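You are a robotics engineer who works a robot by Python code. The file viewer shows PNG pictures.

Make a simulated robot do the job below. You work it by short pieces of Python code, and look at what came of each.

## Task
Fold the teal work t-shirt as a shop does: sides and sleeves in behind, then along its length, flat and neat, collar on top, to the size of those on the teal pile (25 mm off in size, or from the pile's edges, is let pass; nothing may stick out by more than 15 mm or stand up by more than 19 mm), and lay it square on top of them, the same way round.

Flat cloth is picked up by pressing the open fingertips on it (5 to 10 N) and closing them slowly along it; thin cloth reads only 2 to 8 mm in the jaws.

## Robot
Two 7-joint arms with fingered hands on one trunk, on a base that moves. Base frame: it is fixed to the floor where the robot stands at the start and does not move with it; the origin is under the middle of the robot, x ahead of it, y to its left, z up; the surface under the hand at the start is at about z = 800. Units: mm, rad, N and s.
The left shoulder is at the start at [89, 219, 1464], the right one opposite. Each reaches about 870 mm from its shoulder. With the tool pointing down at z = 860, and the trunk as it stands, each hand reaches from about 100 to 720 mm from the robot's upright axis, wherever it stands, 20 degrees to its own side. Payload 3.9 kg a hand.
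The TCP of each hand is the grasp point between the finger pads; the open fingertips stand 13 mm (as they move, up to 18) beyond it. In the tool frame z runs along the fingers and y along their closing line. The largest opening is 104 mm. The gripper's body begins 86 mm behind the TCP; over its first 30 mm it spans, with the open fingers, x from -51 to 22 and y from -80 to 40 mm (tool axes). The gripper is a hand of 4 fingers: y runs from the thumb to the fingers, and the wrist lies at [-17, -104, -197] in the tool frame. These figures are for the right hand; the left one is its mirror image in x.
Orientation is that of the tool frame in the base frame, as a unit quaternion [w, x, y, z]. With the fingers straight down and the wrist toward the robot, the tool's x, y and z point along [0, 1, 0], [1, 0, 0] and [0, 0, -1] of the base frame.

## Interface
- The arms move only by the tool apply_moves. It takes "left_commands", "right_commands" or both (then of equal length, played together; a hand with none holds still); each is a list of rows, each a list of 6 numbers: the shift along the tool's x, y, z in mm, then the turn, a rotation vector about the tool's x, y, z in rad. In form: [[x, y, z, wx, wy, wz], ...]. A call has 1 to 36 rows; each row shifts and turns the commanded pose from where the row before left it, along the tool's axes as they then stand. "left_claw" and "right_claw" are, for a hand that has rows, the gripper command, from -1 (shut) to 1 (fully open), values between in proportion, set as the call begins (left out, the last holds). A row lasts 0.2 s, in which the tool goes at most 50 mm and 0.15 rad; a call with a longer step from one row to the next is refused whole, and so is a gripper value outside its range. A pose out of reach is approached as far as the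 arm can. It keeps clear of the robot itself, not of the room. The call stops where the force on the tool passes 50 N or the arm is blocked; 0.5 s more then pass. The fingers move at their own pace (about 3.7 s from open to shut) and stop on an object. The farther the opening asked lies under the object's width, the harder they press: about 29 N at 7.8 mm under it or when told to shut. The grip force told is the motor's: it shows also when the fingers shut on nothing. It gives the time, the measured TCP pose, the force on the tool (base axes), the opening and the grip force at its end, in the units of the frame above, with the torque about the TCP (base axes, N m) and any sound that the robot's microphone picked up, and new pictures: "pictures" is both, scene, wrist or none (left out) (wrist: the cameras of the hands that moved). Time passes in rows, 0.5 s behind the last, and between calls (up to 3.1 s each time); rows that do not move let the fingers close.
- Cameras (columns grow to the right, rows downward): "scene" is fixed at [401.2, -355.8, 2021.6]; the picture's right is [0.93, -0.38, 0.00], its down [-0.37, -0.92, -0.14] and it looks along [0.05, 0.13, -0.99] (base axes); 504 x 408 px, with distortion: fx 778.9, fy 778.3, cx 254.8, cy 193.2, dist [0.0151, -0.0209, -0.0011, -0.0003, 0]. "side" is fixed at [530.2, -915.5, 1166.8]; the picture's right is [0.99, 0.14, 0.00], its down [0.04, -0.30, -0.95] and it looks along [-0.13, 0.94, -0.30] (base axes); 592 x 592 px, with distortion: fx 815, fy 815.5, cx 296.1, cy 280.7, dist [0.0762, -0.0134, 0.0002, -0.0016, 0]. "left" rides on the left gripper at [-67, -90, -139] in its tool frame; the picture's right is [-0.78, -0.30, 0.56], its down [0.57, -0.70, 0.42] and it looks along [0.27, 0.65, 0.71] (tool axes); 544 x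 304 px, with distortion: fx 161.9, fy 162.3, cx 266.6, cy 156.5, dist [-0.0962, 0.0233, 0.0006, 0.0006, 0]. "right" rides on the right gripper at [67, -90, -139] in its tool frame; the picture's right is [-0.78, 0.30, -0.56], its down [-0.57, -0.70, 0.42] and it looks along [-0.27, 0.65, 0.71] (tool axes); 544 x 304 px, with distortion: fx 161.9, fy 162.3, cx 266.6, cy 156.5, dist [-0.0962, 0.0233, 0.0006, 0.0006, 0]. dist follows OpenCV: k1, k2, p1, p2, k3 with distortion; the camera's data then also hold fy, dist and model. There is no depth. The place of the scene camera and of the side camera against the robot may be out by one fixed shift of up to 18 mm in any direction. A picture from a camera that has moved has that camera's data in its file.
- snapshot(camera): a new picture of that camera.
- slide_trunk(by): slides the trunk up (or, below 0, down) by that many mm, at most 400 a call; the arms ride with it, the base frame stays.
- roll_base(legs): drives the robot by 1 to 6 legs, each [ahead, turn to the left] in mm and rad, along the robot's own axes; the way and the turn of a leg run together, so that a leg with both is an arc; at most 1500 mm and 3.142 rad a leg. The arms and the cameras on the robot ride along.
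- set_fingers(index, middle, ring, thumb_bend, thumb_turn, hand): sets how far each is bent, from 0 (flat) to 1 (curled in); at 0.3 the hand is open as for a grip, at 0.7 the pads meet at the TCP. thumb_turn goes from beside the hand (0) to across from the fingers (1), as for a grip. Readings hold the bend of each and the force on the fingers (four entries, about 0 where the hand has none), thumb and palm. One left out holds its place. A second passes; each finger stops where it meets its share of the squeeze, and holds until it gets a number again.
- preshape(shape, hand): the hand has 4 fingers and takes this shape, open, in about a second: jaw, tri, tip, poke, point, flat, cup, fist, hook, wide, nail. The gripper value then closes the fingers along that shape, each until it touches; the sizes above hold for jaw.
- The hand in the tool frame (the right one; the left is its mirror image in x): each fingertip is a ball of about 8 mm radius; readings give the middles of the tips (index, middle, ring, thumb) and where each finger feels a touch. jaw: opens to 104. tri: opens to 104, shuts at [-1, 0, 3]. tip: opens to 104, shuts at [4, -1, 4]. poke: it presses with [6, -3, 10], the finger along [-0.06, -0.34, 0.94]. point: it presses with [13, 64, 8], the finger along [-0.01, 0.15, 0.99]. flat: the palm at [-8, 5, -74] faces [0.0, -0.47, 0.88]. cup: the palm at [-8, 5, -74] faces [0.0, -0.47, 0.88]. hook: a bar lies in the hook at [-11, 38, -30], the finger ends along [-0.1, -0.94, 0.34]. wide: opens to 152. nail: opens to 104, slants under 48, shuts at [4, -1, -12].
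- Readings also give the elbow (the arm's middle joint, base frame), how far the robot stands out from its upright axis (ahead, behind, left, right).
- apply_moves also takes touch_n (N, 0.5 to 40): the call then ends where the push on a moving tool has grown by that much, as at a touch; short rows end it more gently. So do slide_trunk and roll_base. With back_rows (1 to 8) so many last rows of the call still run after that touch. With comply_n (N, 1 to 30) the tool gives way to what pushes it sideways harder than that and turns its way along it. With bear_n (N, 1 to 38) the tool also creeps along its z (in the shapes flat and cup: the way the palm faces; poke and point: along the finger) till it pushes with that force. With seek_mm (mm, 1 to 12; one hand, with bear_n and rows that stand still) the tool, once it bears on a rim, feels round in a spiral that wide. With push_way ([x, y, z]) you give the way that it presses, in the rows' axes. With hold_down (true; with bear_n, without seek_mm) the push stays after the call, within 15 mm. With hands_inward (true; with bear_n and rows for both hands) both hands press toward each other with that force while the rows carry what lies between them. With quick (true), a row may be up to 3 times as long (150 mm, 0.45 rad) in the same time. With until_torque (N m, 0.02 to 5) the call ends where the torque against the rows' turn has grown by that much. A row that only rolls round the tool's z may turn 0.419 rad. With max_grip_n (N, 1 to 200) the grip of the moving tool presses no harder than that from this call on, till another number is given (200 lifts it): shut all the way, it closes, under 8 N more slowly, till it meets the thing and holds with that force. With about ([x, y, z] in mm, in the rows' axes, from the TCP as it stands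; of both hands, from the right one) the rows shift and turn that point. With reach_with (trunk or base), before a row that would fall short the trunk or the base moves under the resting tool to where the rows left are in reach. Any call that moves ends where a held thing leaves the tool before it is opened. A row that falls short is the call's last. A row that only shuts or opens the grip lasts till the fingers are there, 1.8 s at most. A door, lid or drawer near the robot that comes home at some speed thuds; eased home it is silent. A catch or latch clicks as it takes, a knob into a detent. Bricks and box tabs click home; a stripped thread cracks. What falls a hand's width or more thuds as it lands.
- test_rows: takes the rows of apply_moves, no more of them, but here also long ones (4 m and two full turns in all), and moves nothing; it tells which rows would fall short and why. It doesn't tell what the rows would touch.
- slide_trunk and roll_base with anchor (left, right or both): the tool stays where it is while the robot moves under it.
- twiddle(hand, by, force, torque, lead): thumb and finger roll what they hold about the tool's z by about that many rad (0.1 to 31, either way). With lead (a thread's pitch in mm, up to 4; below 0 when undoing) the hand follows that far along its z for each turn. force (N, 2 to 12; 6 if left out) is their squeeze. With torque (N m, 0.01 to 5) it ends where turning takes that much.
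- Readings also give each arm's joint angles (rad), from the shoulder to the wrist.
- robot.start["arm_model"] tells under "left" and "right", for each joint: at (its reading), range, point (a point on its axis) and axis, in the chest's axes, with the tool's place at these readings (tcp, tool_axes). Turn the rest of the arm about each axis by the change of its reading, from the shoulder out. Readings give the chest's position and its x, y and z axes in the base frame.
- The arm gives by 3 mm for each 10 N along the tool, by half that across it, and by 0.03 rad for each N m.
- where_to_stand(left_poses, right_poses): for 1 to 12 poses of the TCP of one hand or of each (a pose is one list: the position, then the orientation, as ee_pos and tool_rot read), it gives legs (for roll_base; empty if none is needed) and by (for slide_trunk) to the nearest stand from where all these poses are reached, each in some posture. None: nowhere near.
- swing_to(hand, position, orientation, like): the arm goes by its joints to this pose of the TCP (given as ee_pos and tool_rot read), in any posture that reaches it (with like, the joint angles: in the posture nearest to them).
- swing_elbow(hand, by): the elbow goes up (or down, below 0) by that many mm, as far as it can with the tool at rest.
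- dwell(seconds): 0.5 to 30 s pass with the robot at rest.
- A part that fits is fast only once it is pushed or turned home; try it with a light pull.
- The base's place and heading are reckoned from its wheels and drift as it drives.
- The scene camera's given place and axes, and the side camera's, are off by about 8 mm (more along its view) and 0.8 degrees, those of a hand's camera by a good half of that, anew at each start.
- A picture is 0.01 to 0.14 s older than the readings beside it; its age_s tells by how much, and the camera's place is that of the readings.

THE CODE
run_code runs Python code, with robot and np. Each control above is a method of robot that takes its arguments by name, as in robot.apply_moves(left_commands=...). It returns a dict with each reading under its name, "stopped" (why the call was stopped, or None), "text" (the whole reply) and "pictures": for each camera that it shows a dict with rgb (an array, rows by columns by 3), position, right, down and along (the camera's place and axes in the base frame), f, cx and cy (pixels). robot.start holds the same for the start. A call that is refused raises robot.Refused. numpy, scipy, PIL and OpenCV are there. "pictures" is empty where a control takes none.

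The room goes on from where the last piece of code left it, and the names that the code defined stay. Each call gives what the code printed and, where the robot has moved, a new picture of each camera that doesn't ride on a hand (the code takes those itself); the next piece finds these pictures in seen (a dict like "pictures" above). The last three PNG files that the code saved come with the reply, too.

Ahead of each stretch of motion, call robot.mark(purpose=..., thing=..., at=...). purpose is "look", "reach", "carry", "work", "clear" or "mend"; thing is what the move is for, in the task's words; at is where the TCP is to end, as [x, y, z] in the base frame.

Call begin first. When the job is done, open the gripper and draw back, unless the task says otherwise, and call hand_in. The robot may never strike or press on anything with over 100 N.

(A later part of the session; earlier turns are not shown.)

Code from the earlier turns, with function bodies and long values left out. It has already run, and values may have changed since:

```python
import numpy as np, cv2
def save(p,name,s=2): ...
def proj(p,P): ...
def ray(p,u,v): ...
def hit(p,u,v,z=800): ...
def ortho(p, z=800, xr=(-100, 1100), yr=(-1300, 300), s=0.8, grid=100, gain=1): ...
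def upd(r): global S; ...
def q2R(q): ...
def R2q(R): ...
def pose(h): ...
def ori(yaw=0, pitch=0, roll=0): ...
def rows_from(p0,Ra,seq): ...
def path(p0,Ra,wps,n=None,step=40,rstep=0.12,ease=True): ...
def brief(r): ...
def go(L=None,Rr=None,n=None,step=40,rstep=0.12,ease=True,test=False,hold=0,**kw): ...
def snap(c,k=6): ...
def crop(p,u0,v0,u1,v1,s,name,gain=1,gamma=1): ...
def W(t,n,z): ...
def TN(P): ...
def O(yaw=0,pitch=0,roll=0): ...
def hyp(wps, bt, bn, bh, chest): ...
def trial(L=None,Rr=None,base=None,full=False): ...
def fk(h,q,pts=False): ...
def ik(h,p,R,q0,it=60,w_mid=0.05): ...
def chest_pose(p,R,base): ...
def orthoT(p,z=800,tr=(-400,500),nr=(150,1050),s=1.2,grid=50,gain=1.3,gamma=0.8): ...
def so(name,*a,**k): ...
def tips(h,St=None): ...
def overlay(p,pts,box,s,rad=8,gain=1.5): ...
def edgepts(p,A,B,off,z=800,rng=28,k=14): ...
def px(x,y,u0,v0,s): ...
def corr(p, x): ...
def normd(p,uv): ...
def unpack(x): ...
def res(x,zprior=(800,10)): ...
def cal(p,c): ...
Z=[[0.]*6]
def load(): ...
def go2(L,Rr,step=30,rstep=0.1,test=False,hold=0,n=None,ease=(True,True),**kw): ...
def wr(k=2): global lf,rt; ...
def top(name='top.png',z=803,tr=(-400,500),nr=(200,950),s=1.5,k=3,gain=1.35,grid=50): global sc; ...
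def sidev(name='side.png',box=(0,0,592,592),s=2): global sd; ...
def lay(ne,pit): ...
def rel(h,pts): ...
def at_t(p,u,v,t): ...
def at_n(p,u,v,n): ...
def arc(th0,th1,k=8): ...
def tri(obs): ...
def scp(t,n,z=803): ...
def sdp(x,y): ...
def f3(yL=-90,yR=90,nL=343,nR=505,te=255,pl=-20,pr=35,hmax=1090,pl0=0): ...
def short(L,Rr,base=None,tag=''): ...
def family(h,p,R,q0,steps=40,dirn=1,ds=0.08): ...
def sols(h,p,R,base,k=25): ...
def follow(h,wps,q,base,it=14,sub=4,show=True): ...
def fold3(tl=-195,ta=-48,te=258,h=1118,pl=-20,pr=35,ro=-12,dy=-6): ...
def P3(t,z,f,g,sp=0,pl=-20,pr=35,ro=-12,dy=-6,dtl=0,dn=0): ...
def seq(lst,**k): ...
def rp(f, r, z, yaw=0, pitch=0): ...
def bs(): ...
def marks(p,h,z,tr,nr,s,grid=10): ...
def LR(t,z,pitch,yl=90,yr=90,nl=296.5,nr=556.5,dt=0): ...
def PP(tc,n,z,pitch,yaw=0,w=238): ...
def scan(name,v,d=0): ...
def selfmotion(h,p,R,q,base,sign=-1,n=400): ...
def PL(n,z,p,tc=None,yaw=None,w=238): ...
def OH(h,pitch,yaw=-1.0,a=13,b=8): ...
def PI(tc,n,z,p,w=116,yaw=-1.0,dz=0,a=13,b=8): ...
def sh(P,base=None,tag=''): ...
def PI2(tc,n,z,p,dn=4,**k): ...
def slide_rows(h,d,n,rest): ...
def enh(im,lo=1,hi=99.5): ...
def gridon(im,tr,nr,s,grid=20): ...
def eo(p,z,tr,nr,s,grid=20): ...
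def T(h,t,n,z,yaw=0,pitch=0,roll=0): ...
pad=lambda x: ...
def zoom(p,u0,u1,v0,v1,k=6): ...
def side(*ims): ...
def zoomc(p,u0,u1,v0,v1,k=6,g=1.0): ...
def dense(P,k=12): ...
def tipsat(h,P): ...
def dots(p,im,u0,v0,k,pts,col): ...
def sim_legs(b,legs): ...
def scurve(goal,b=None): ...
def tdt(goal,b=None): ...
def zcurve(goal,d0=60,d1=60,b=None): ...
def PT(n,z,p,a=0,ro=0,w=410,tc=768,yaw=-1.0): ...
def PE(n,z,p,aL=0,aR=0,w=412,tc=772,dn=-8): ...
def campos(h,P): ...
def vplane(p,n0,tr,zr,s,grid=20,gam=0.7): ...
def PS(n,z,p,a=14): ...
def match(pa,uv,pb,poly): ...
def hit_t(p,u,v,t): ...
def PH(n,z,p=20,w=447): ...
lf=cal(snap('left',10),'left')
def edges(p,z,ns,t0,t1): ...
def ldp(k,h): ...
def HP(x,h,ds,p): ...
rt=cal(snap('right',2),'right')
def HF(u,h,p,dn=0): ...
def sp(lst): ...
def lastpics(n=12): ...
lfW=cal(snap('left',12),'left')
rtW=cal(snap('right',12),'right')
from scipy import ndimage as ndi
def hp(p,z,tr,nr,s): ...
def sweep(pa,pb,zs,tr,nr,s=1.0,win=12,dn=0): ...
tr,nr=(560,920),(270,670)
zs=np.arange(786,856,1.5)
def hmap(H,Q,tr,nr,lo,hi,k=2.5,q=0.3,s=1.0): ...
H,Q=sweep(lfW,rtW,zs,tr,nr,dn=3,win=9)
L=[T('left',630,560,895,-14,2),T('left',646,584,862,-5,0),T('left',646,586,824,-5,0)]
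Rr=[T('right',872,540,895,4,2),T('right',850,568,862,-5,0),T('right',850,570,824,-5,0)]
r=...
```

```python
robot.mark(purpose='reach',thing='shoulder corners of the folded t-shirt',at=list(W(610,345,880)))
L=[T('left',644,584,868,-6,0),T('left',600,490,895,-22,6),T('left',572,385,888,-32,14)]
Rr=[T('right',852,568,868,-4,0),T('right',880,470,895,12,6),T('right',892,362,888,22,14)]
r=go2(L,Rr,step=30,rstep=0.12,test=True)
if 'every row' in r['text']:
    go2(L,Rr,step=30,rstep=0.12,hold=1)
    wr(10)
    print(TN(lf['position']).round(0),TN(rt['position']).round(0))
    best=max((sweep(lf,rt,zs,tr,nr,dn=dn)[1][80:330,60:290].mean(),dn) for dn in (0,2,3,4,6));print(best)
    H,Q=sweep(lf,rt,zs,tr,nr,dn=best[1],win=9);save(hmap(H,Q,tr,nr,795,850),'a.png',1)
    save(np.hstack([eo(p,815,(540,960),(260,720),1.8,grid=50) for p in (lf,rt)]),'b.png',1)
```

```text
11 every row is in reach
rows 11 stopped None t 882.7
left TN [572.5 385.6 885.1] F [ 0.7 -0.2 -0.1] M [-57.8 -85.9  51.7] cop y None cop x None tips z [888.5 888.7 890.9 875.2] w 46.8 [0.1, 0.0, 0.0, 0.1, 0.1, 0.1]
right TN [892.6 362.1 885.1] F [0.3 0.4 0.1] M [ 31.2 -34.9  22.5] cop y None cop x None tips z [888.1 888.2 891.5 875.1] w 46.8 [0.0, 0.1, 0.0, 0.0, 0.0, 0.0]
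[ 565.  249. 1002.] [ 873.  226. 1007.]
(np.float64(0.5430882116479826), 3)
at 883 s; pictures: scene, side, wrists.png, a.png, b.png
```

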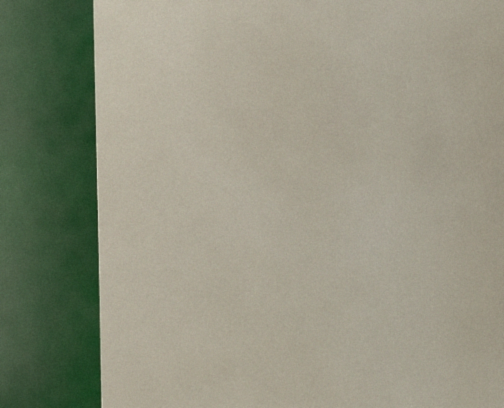

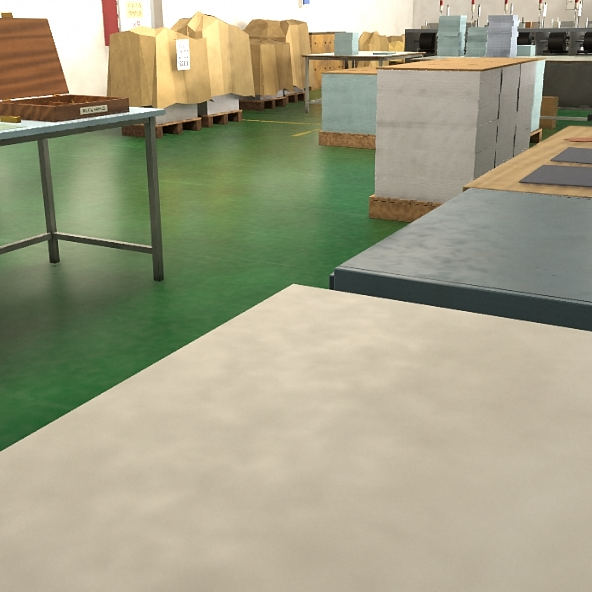

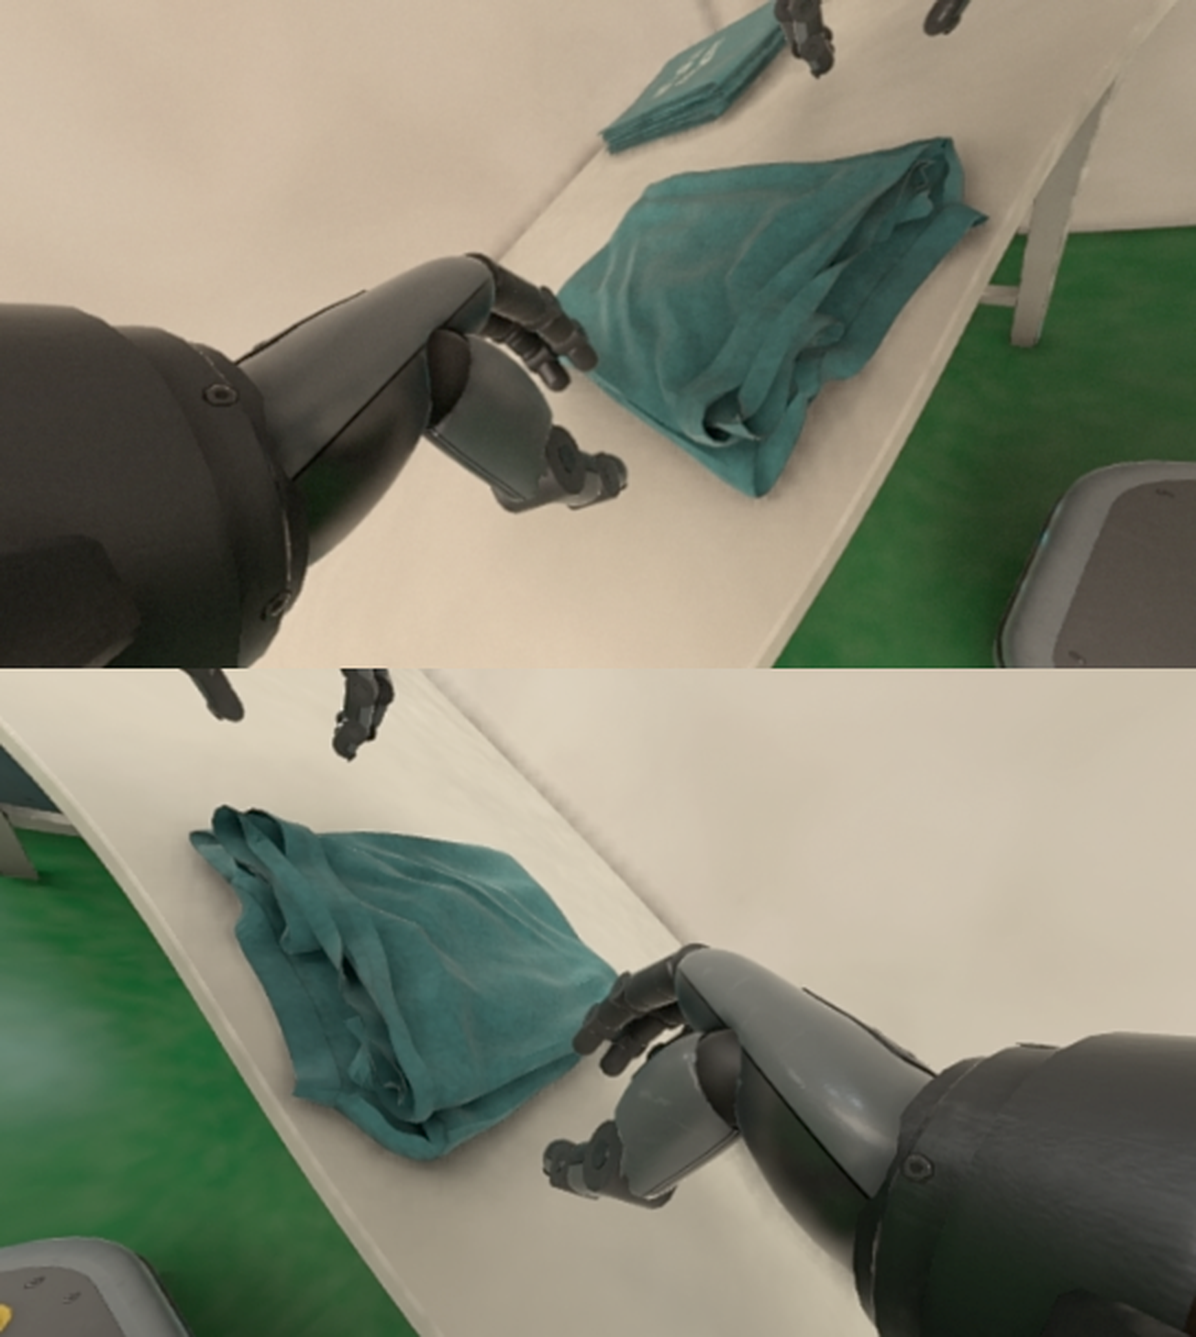

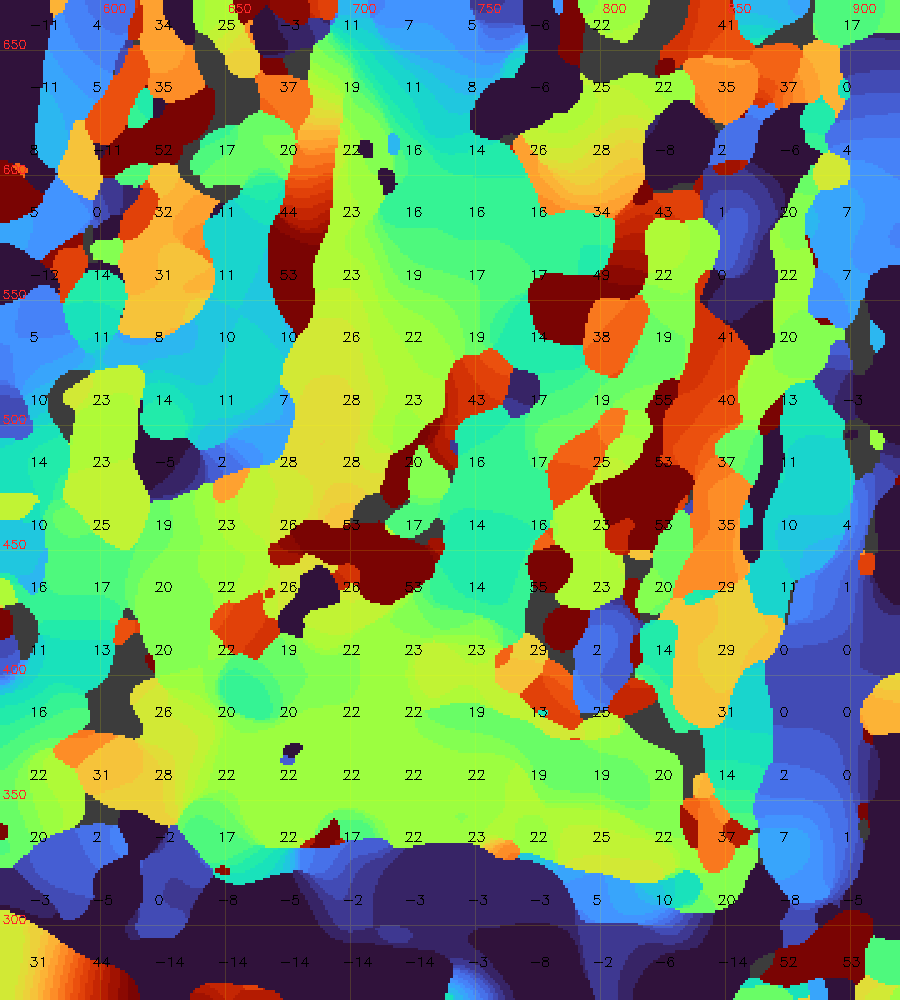

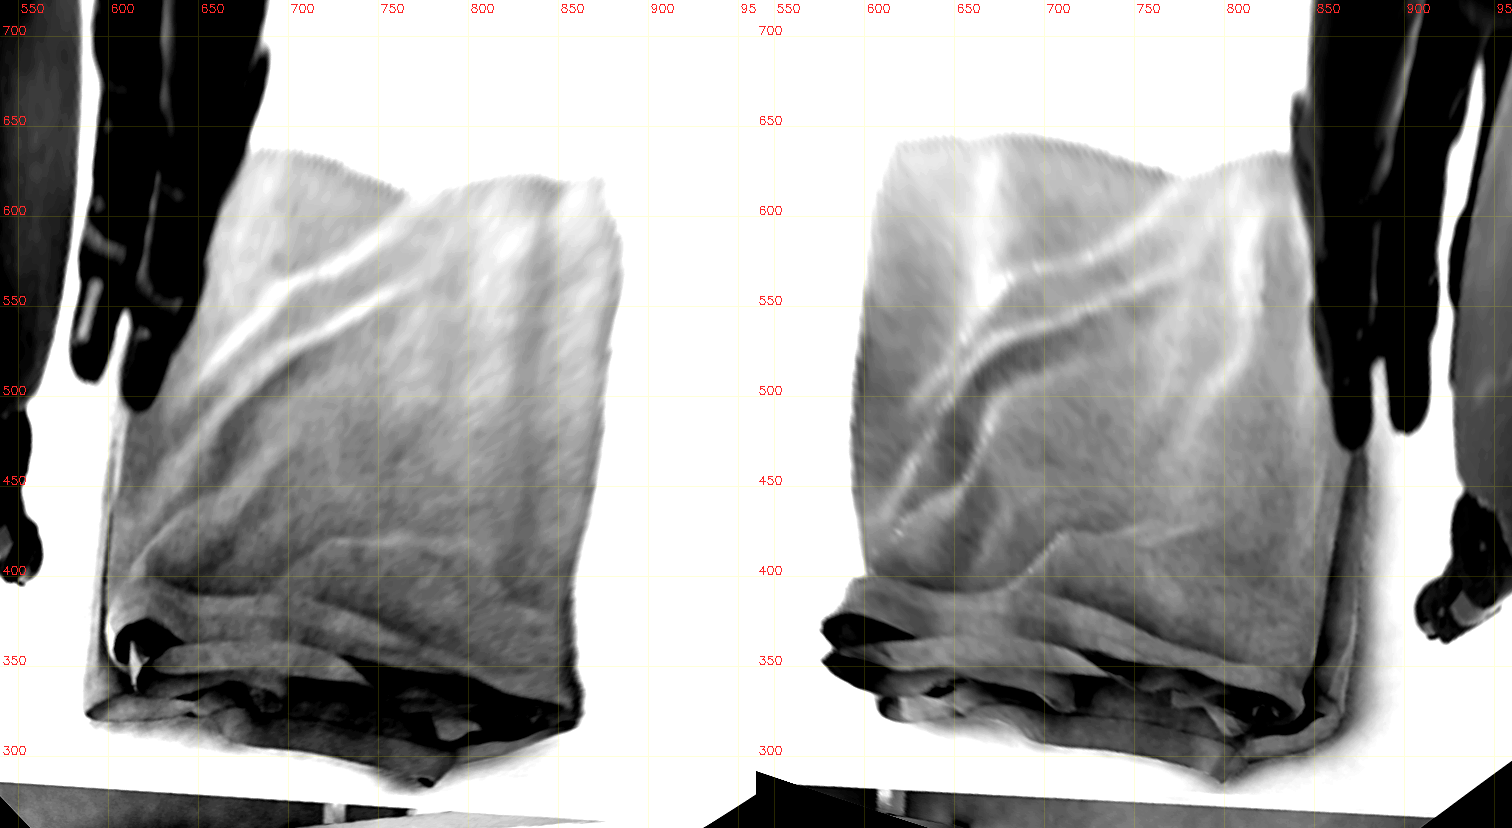

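```python
for yaw,ro in [(-45,12),(-60,14),(-30,10)]:
    P=T('left',762,314,812,yaw,0,ro)
    short([T('left',700,335,880,yaw,4,ro/2),T('left',762,314,850,yaw,0,ro),T('left',762,314,803,yaw,0,ro)],[T('right',870,460,890,8,0),T('right',842,528,860,-3,-10),T('right',848,560,808,-3,-10)],None,str(yaw))
save(np.hstack([eo(p,803,(680,880),(270,400),4,grid=20) for p in (lf,rt)]),'b.png',1)
```

```text
-45 None every row is in reach
-60 None every row is in reach
-30 None every row is in reach
at 883 s; pictures: scene, side, b.png
```

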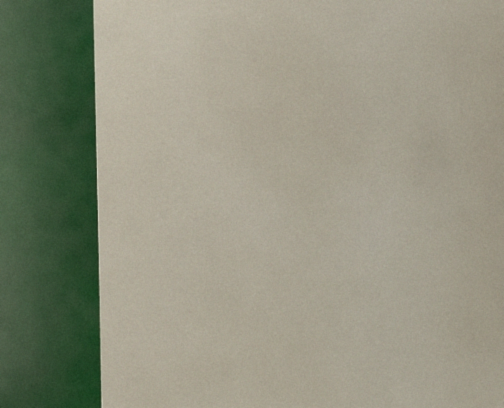

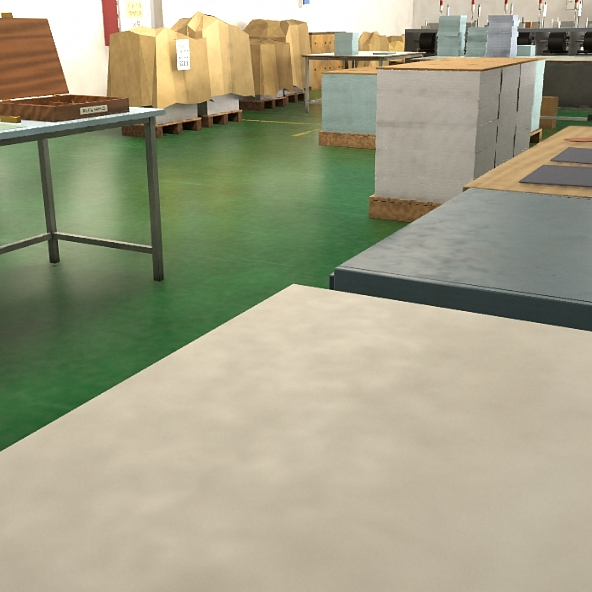

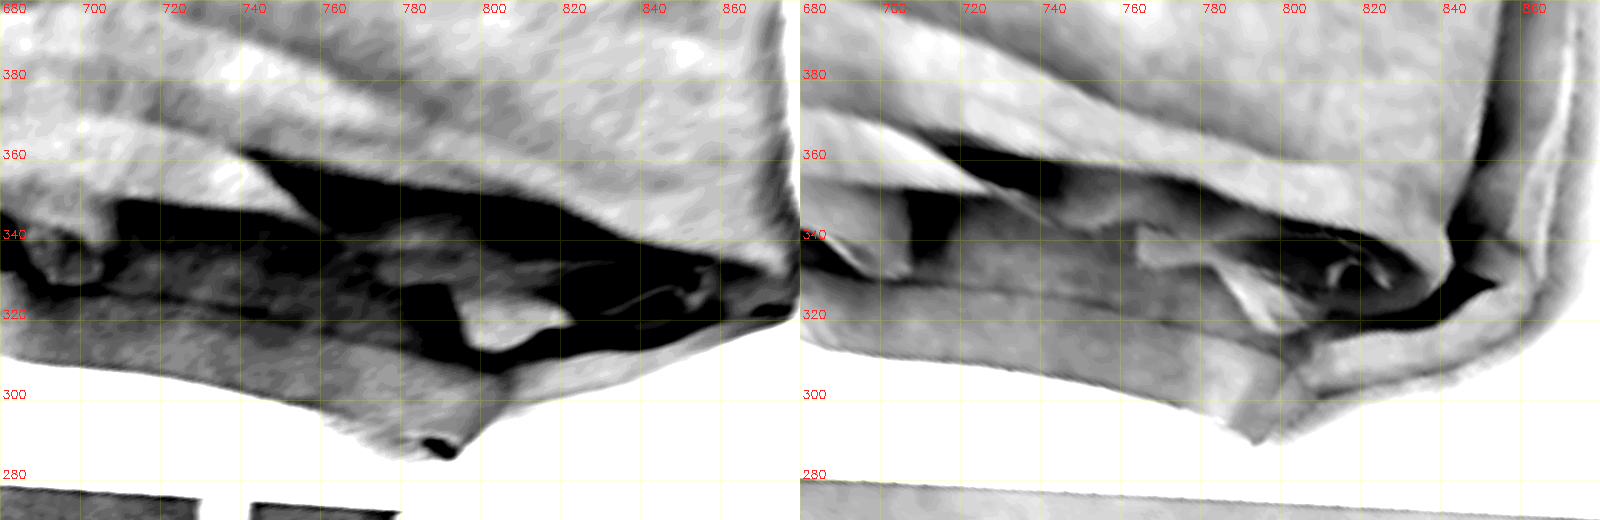

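```python
robot.mark(purpose='work',thing='cross fold of the t-shirt, rolled out to length',at=list(W(837,556,820)))
L=[T('left',690,335,880,-42,5,6),T('left',764,312,850,-45,0,12),T('left',765,311,818,-45,0,12)]
Rr=[T('right',865,460,890,8,2),T('right',834,528,858,-3,-10),T('right',833,530,828,-3,-10)]
r=go2(L,Rr,step=24,rstep=0.12,test=True)
if 'every row' in r['text']:
    go2(L,Rr,step=24,rstep=0.12,left_claw=-1)
    print([TN(x).round(0) for x in tips('left')],[TN(x).round(0) for x in tips('right')])
    r=upd(robot.apply_moves(left_commands=Z*6,bear_n=10,hold_down=True));load()
    r=upd(robot.apply_moves(right_commands=Z*5,bear_n=3.5));load()
    wr(2)
```

```text
13 every row is in reach
rows 13 stopped None t 886.4
left TN [764.2 311.3 818.1] F [ 0.6 -0.5  0. ] M [-100.9  -66.    39.6] cop y None cop x None tips z [812.8 817.4 823.5 816.9] w 0.0 [0.0, 0.0, 0.1, 0.1, 0.0, 0.0]
right TN [832.9 530.4 827.2] F [ 0.6  0.3 -1. ] M [ 37.9 -88.3  25.9] cop y None cop x None tips z [817.2 818.6 821.  830.3] w 47.5 [0.0, 0.0, 0.0, 0.1, 0.0, 0.1]
[array([772., 309., 813.]), array([758., 322., 817.]), array([744., 332., 824.]), array([763., 311., 817.])] [array([824., 561., 817.]), array([845., 559., 819.]), array([867., 559., 821.]), array([831., 499., 830.])]
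left TN [764.6 313.2 812.9] F [ 2.4 -1.3 -9.9] M [-154.7 -136.5   27.6] cop y 15.6 cop x -13.8 tips z [806.7 812.2 818.3 812.3] w 0.0 [0.0, 0.0, 0.0, 0.0, 0.0, 0.0]
right TN [832.9 529.8 827.5] F [ 0.6  0.3 -0.7] M [ 19.4 -80.8  24.5] cop y None cop x None tips z [817.5 818.7 821.3 830.6] w 47.8 [0.1, 0.1, 0.0, 0.1, 0.1, 0.0]
left TN [764.6 313.2 812.9] F [ 2.3 -1.  -9.3] M [-176.3 -104.5    2.9] cop y 18.9 cop x -11.2 tips z [806.7 812.2 818.3 812.3] w 0.0 [0.1, 0.1, 0.1, 0.0, 0.0, 0.0]
right TN [833.1 528.9 824.5] F [ 0.3  0.6 -2.8] M [-49.  -63.6  21.3] cop y 17.3 cop x -22.4 tips z [814.6 814.7 818.8 827.5] w 46.2 [0.0, 0.0, 0.0, 0.1, 0.0, 0.0]
at 893 s; pictures: scene, side, wrists.png
```

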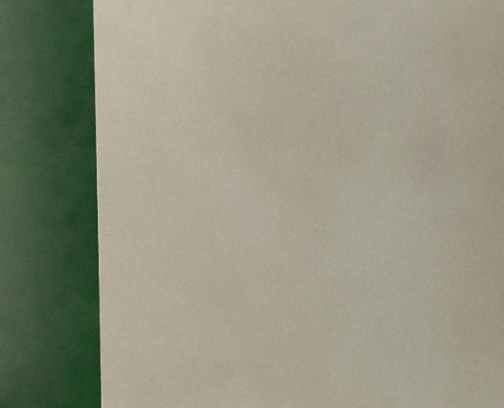

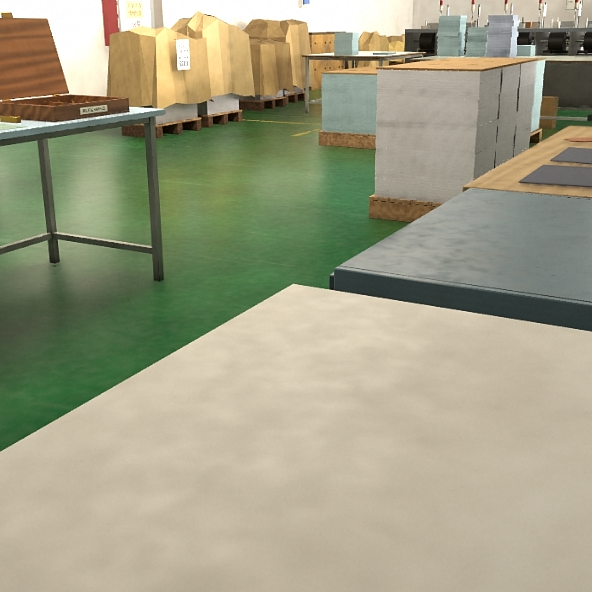

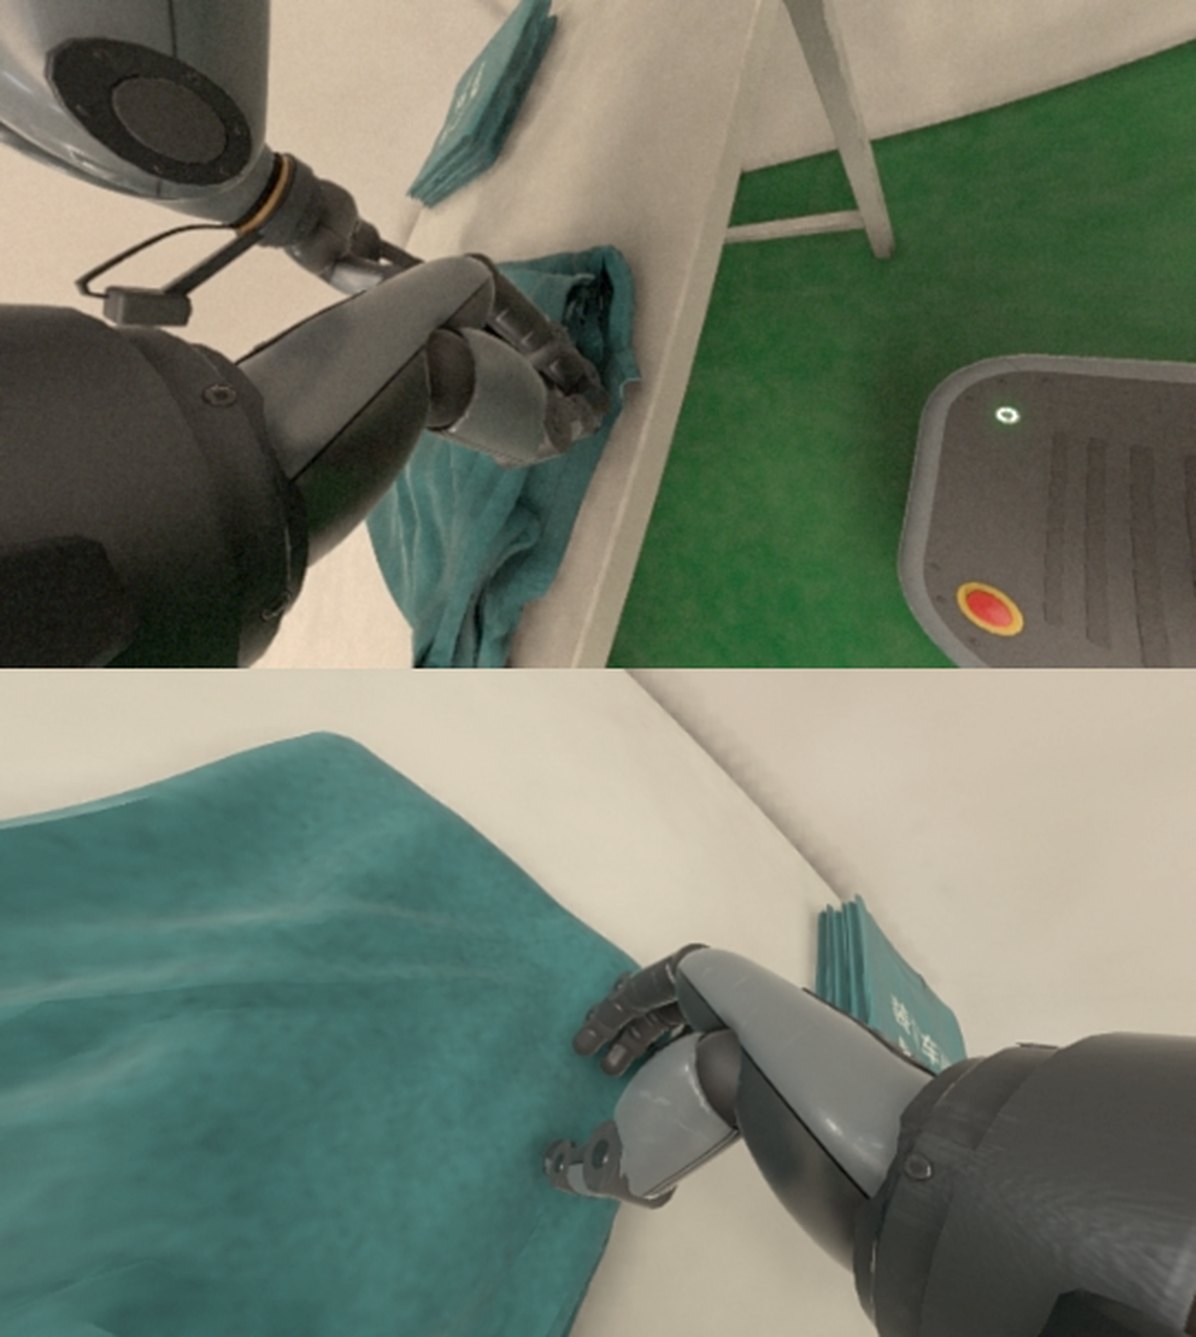

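```python
v=pose('right')[1].inv().apply(W(4,36,0)-W(0,0,0))/7
r=upd(robot.apply_moves(right_commands=[list(v)+[0,0,0]]*7+Z,bear_n=3.5));print(r['stopped']);load()
go(Rr=[T('right',840,562,865,-2,-8),T('right',915,470,925,22,-4)],step=26,hold=1)
rt=cal(snap('right',4),'right');lf=cal(snap('left',2),'left')
save(eo(rt,812,(540,960),(260,720),2.2,grid=50),'b.png',1);print(TN(rt['position']).round(0))
```

```text
None
left TN [764.7 313.2 812.8] F [  3.6  -0.9 -10.8] M [-174.5 -136.    12.6] cop y 16.2 cop x -12.6 tips z [806.6 812.1 818.3 812.2] w 0.0 [0.0, 0.1, 0.0, 0.0, 0.0, 0.0]
right TN [836.1 563.1 822.9] F [ 1.2 -4.2 -4. ] M [-121.9 -105.1   48.8] cop y 30.2 cop x -26.0 tips z [813.  813.1 816.9 825.9] w 47.2 [0.0, 0.0, 0.1, 0.1, 0.0, 0.0]
stopped: None
left pos [  40.1 -825.3  812.9] F [0.1, -0.2, 9.7] w 0.0 gf 29.4
right pos [  139.1 -1021.3   923.3] F [0.3, 0.9, 0.1] w 47.5 gf 0.0
base [-270.0, -735.0, -0.385] chest [-271.4, -733.1, 1251.7] t 899.7
[ 880.  377. 1076.]
at 903 s; pictures: scene, side, b.png
```

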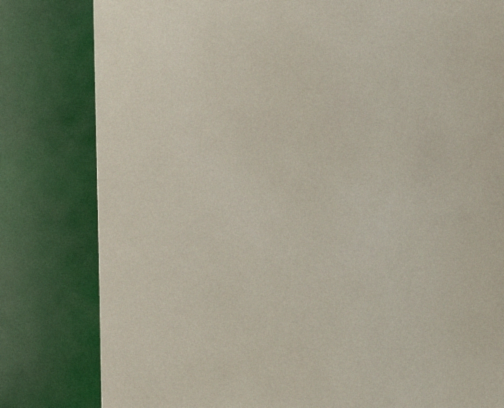

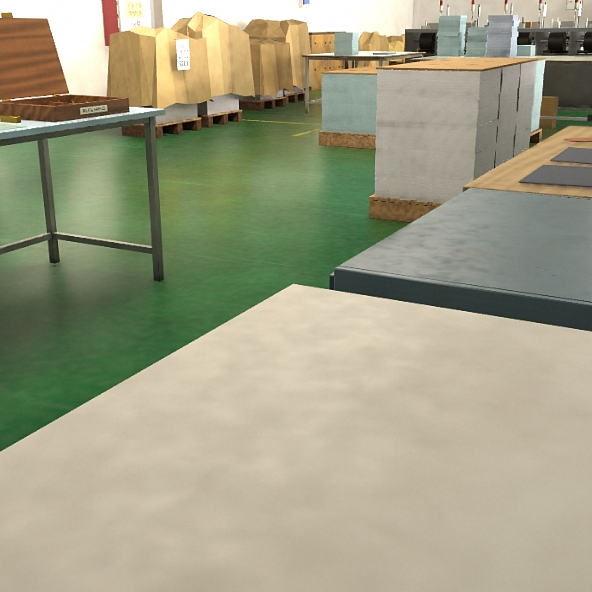

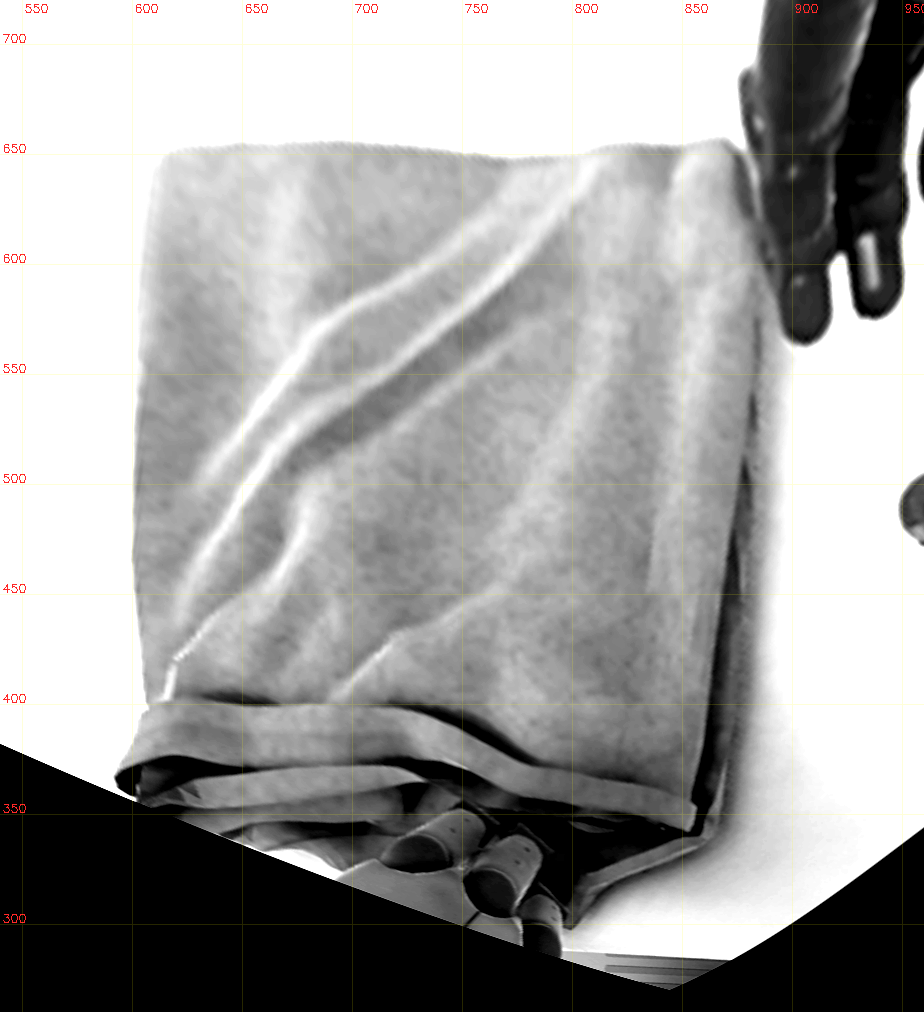

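```python
robot.mark(purpose='reach',thing='shoulder corners of the folded t-shirt',at=list(W(620,362,822)))
L=[T('left',762,312,858,-45,0,10),T('left',690,345,892,-30,2,4),T('left',618,366,872,-10,0,0)]
Rr=[T('right',905,452,925,19,-4),T('right',868,402,902,12,-2),T('right',838,360,872,6,0)]
r=go2(L[:1],Rr[:1],step=22,test=True);r2=go2(L,Rr,step=26,test=True)
short([T('left',618,366,803,-10,0,0)],[T('right',838,360,803,6,0)],None,'deep')
if 'every row' in r2['text']:
    go2(L,Rr,step=26,hold=1,left_claw=0.05,right_claw=0.05)
    wr(3)
    save(np.hstack([marks(lf,'left',812,(560,740),(280,460),3.5,grid=20),marks(rt,'right',812,(720,900),(280,460),3.5,grid=20)]),'a.png',1)
    save(np.hstack([eo(p,812,(540,920),(260,720),1.8,grid=50) for p in (lf,rt)]),'b.png',1)
```

```text
5 every row is in reach
11 every row is in reach
deep None every row is in reach
rows 11 stopped None t 908.3
left TN [616.7 365.9 867.4] F [ 0.8 -0.2 -0.3] M [ -50.6 -109.1   60.4] cop y None cop x None tips z [862.9 863.1 867.2 864.5] w 54.5 [0.0, 0.0, 0.0, 0.0, 0.0, 0.0]
right TN [837.9 359.7 871.8] F [ 0.5  0.3 -0. ] M [ 27.6 -57.8  29.9] cop y None cop x None tips z [868.1 867.3 872.2 870. ] w 53.2 [0.0, 0.0, 0.0, 0.1, 0.0, 0.0]
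at 908 s; pictures: scene, side, wrists.png, a.png, b.png
```

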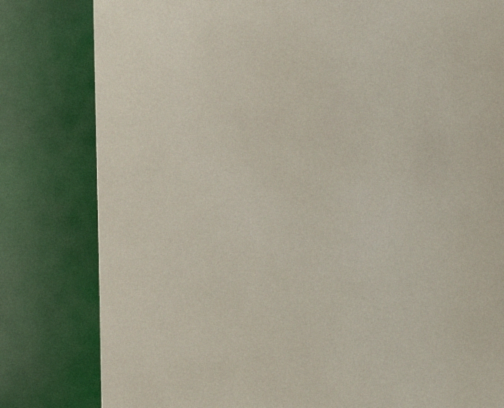

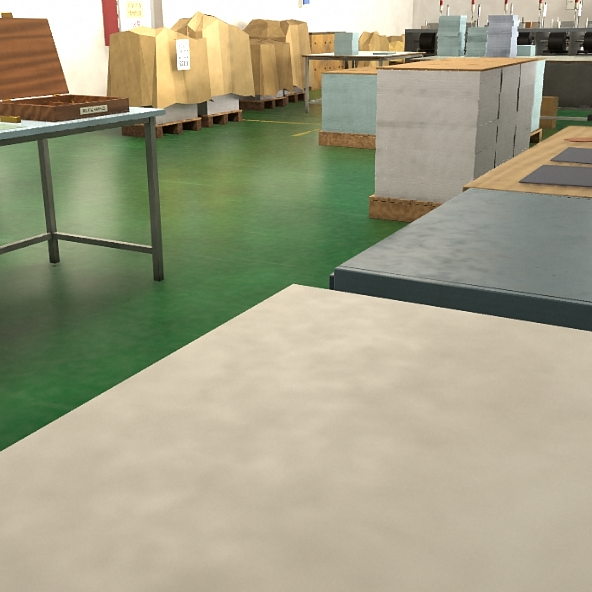

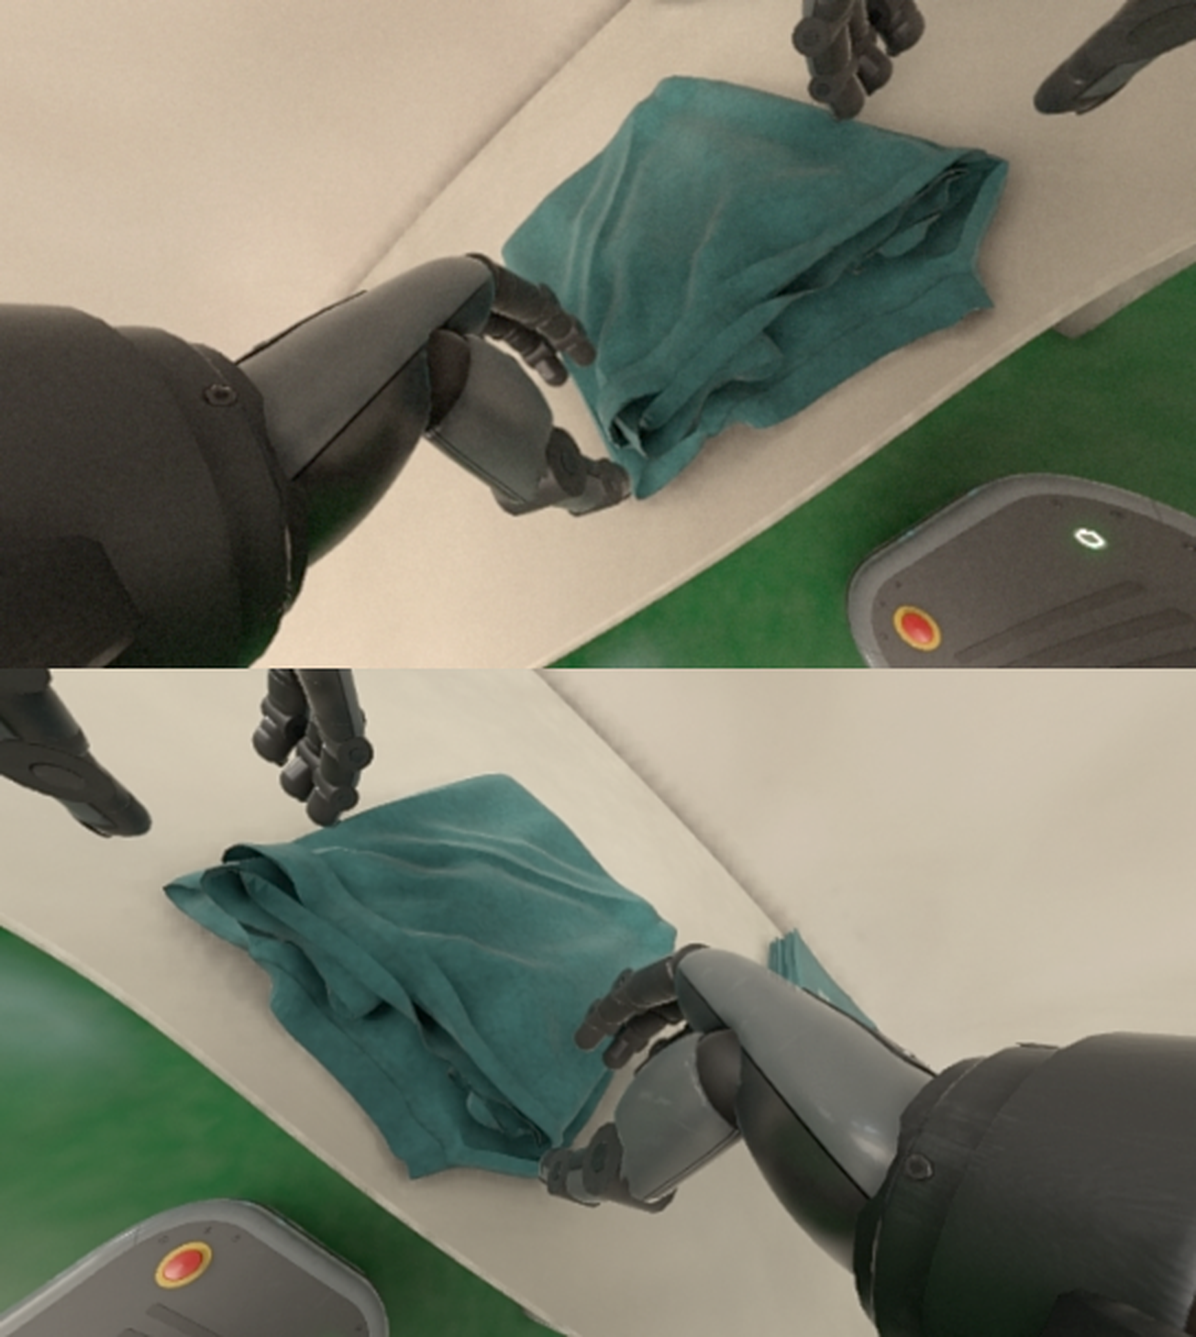

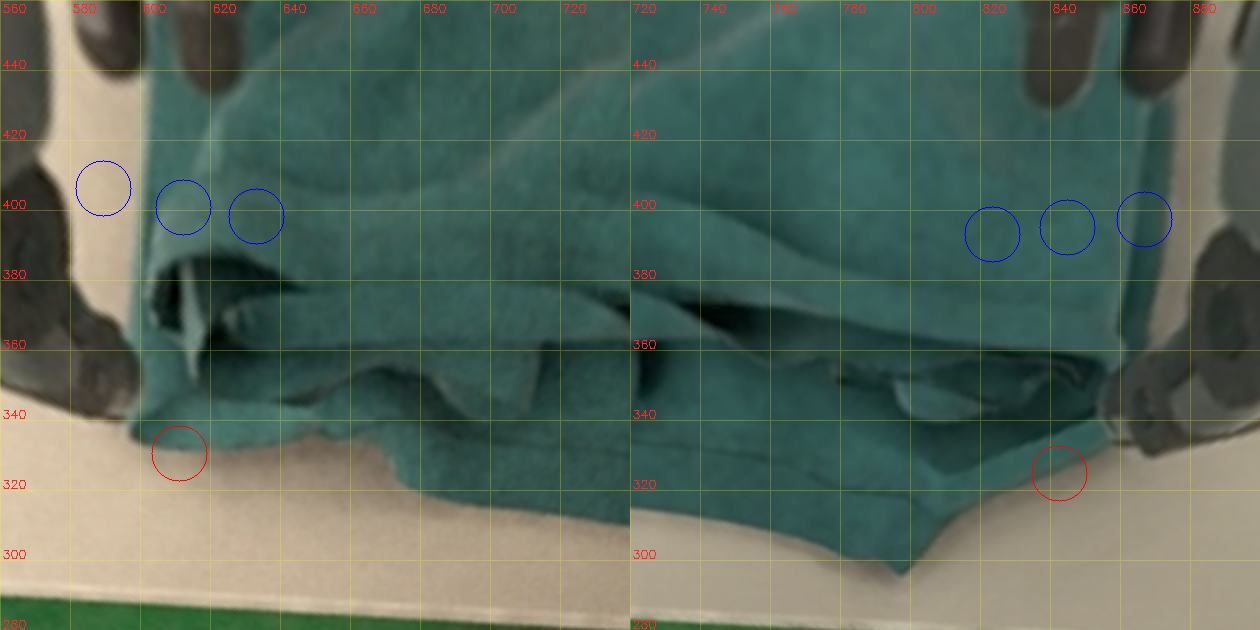

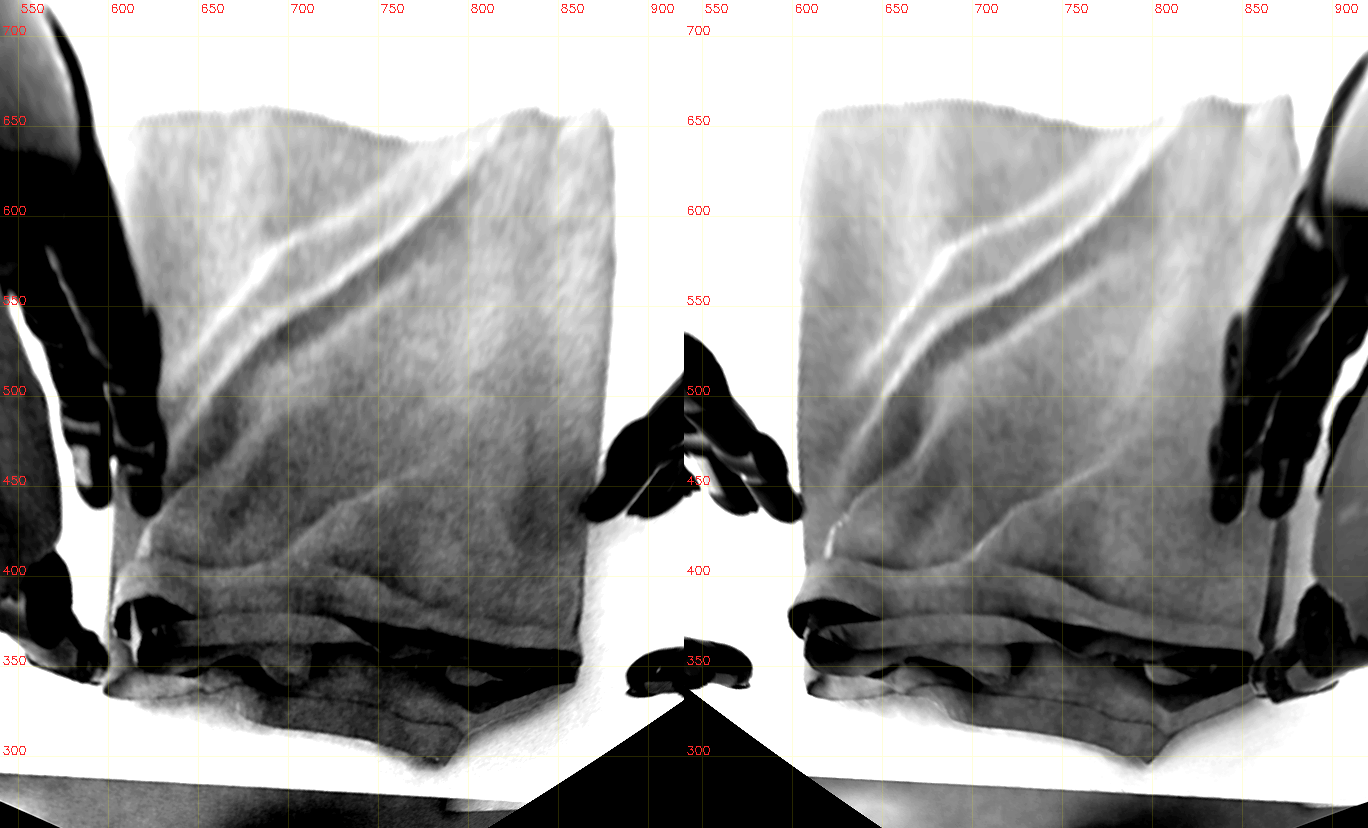

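```python
def PP(tc,n,z,p,toe=8,w=218,yaw=-1.5,ro=0):
    c,s=np.cos(np.radians(yaw)),np.sin(np.radians(yaw))
    return T('left',tc-w/2*c,n-w/2*s,z,yaw-toe,p,-ro),T('right',tc+w/2*c,n+w/2*s,z,yaw+toe,p,ro)
lift=[PP(729,373,815,0,w=210),PP(731,420,890,3),PP(735,500,1000,10),PP(742,565,1100,16),PP(746,590,1170,20)]
short(*sp(lift),None,'lift')
short(*sp(lift),(783,-9,-2.6,1400),'lift1400')
lay=lambda tc:[PP(tc,612,1170,20),PP(tc,615,1115,16),PP(tc,700,1050,6),PP(tc,780,985,-6),PP(tc,850,925,-18),PP(tc,895,892,-26),PP(tc,945,892,-5)]
for b in [(1000,100,-2.5,1400),(1000,180,-2.5,1400),(1000,200,-10,1400),(1000,260,-2.5,1400),(1000,260,-2.5,1300),(1000,260,-10,1350)]:
    short(*sp(lay(1180)),b,'lay')
```

```text
lift None every row is in reach
lift1400 (783, -9, -2.6, 1400) every row is in reach
lay (1000, 100, -2.5, 1400) left: row 5, 6, 7 (row 5: the arm is stretched; short by 66.0 mm and 0.157 rad | right: row 5, 6, 7 (row 5: the arm is stretched; short by 37.0 mm and 0.087 rad
lay (1000, 180, -2.5, 1400) left: row 1, 5, 6, 7 (row 1: the arm would meet the other arm; short by 11.0 mm and 0.017 rad | right: row 1, 2, 6, 7 (row 1: the arm would meet the robot's body; short by 140.0 mm and 0.175 rad
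lay (1000, 200, -10, 1400) left: row 6, 7 (row 6: the arm is stretched; short by 36.0 mm and 0.087 rad | right: row 1, 2, 6, 7 (row 1: the arm would meet the robot's body; short by 95.0 mm and 0.14 rad
lay (1000, 260, -2.5, 1400) left: row 1, 2, 3, 6, 7 (row 1: the arm would meet the robot's body; short by 40.0 mm and 0.052 rad | right: row 1, 2, 3 (row 1: the arm would meet the robot's body; short by 185.0 mm and 0.227 rad
lay (1000, 260, -2.5, 1300) left: row 1, 2, 3 (row 1: the arm would meet the robot's body; short by 279.0 mm and 0.297 rad | right: row 1, 2, 3 (row 1: the arm would meet the robot's body; short by 258.0 mm and 0.262 rad
lay (1000, 260, -10, 1350) left: row 1, 2, 3 (row 1: the arm would meet the robot's body; short by 204.0 mm and 0.279 rad | right: row 1, 2, 3 (row 1: the arm would meet the robot's body; short by 181.0 mm and 0.244 rad
at 908 s; pictures: scene, side
```

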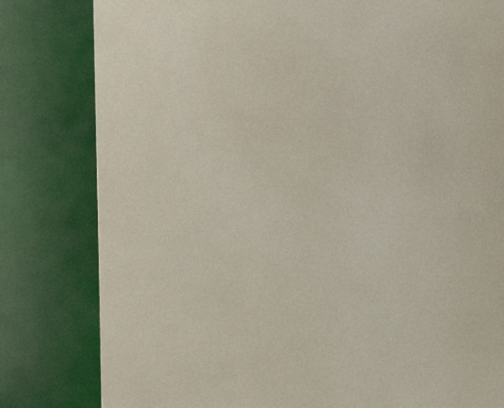

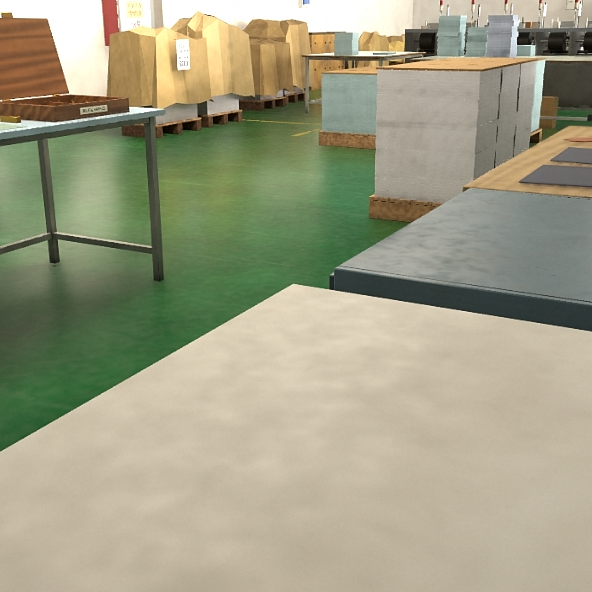

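```python
ph1=lambda tc:[PP(tc,598,1170,20,12),PP(tc,600,1112,16,12),PP(tc,680,1040,6,12),PP(tc,752,975,-6,12)]
ph2=lambda tc:[PP(tc,752,975,-6,12),PP(tc,815,915,-20,12),PP(tc,855,892,-28,12),PP(tc,900,888,-10,12),PP(tc,935,890,6,12),PP(tc,900,980,-10,12)]
for ch in (1300,1340,1380):
    short(*sp(ph1(1180)),(1000,70,-2.5,ch),'ph1')
    short(*sp(ph1(1180)),(1000,40,-2.5,ch),'ph1')
    short(*sp(ph2(1180)),(1000,250,-2.5,ch),'ph2')
```

```text
ph1 (1000, 70, -2.5, 1300) every row is in reach
ph1 (1000, 40, -2.5, 1300) every row is in reach
ph2 (1000, 250, -2.5, 1300) every row is in reach
ph1 (1000, 70, -2.5, 1340) every row is in reach
ph1 (1000, 40, -2.5, 1340) every row is in reach
ph2 (1000, 250, -2.5, 1340) every row is in reach
ph1 (1000, 70, -2.5, 1380) every row is in reach
ph1 (1000, 40, -2.5, 1380) every row is in reach
ph2 (1000, 250, -2.5, 1380) every row is in reach
at 908 s; pictures: scene, side
```

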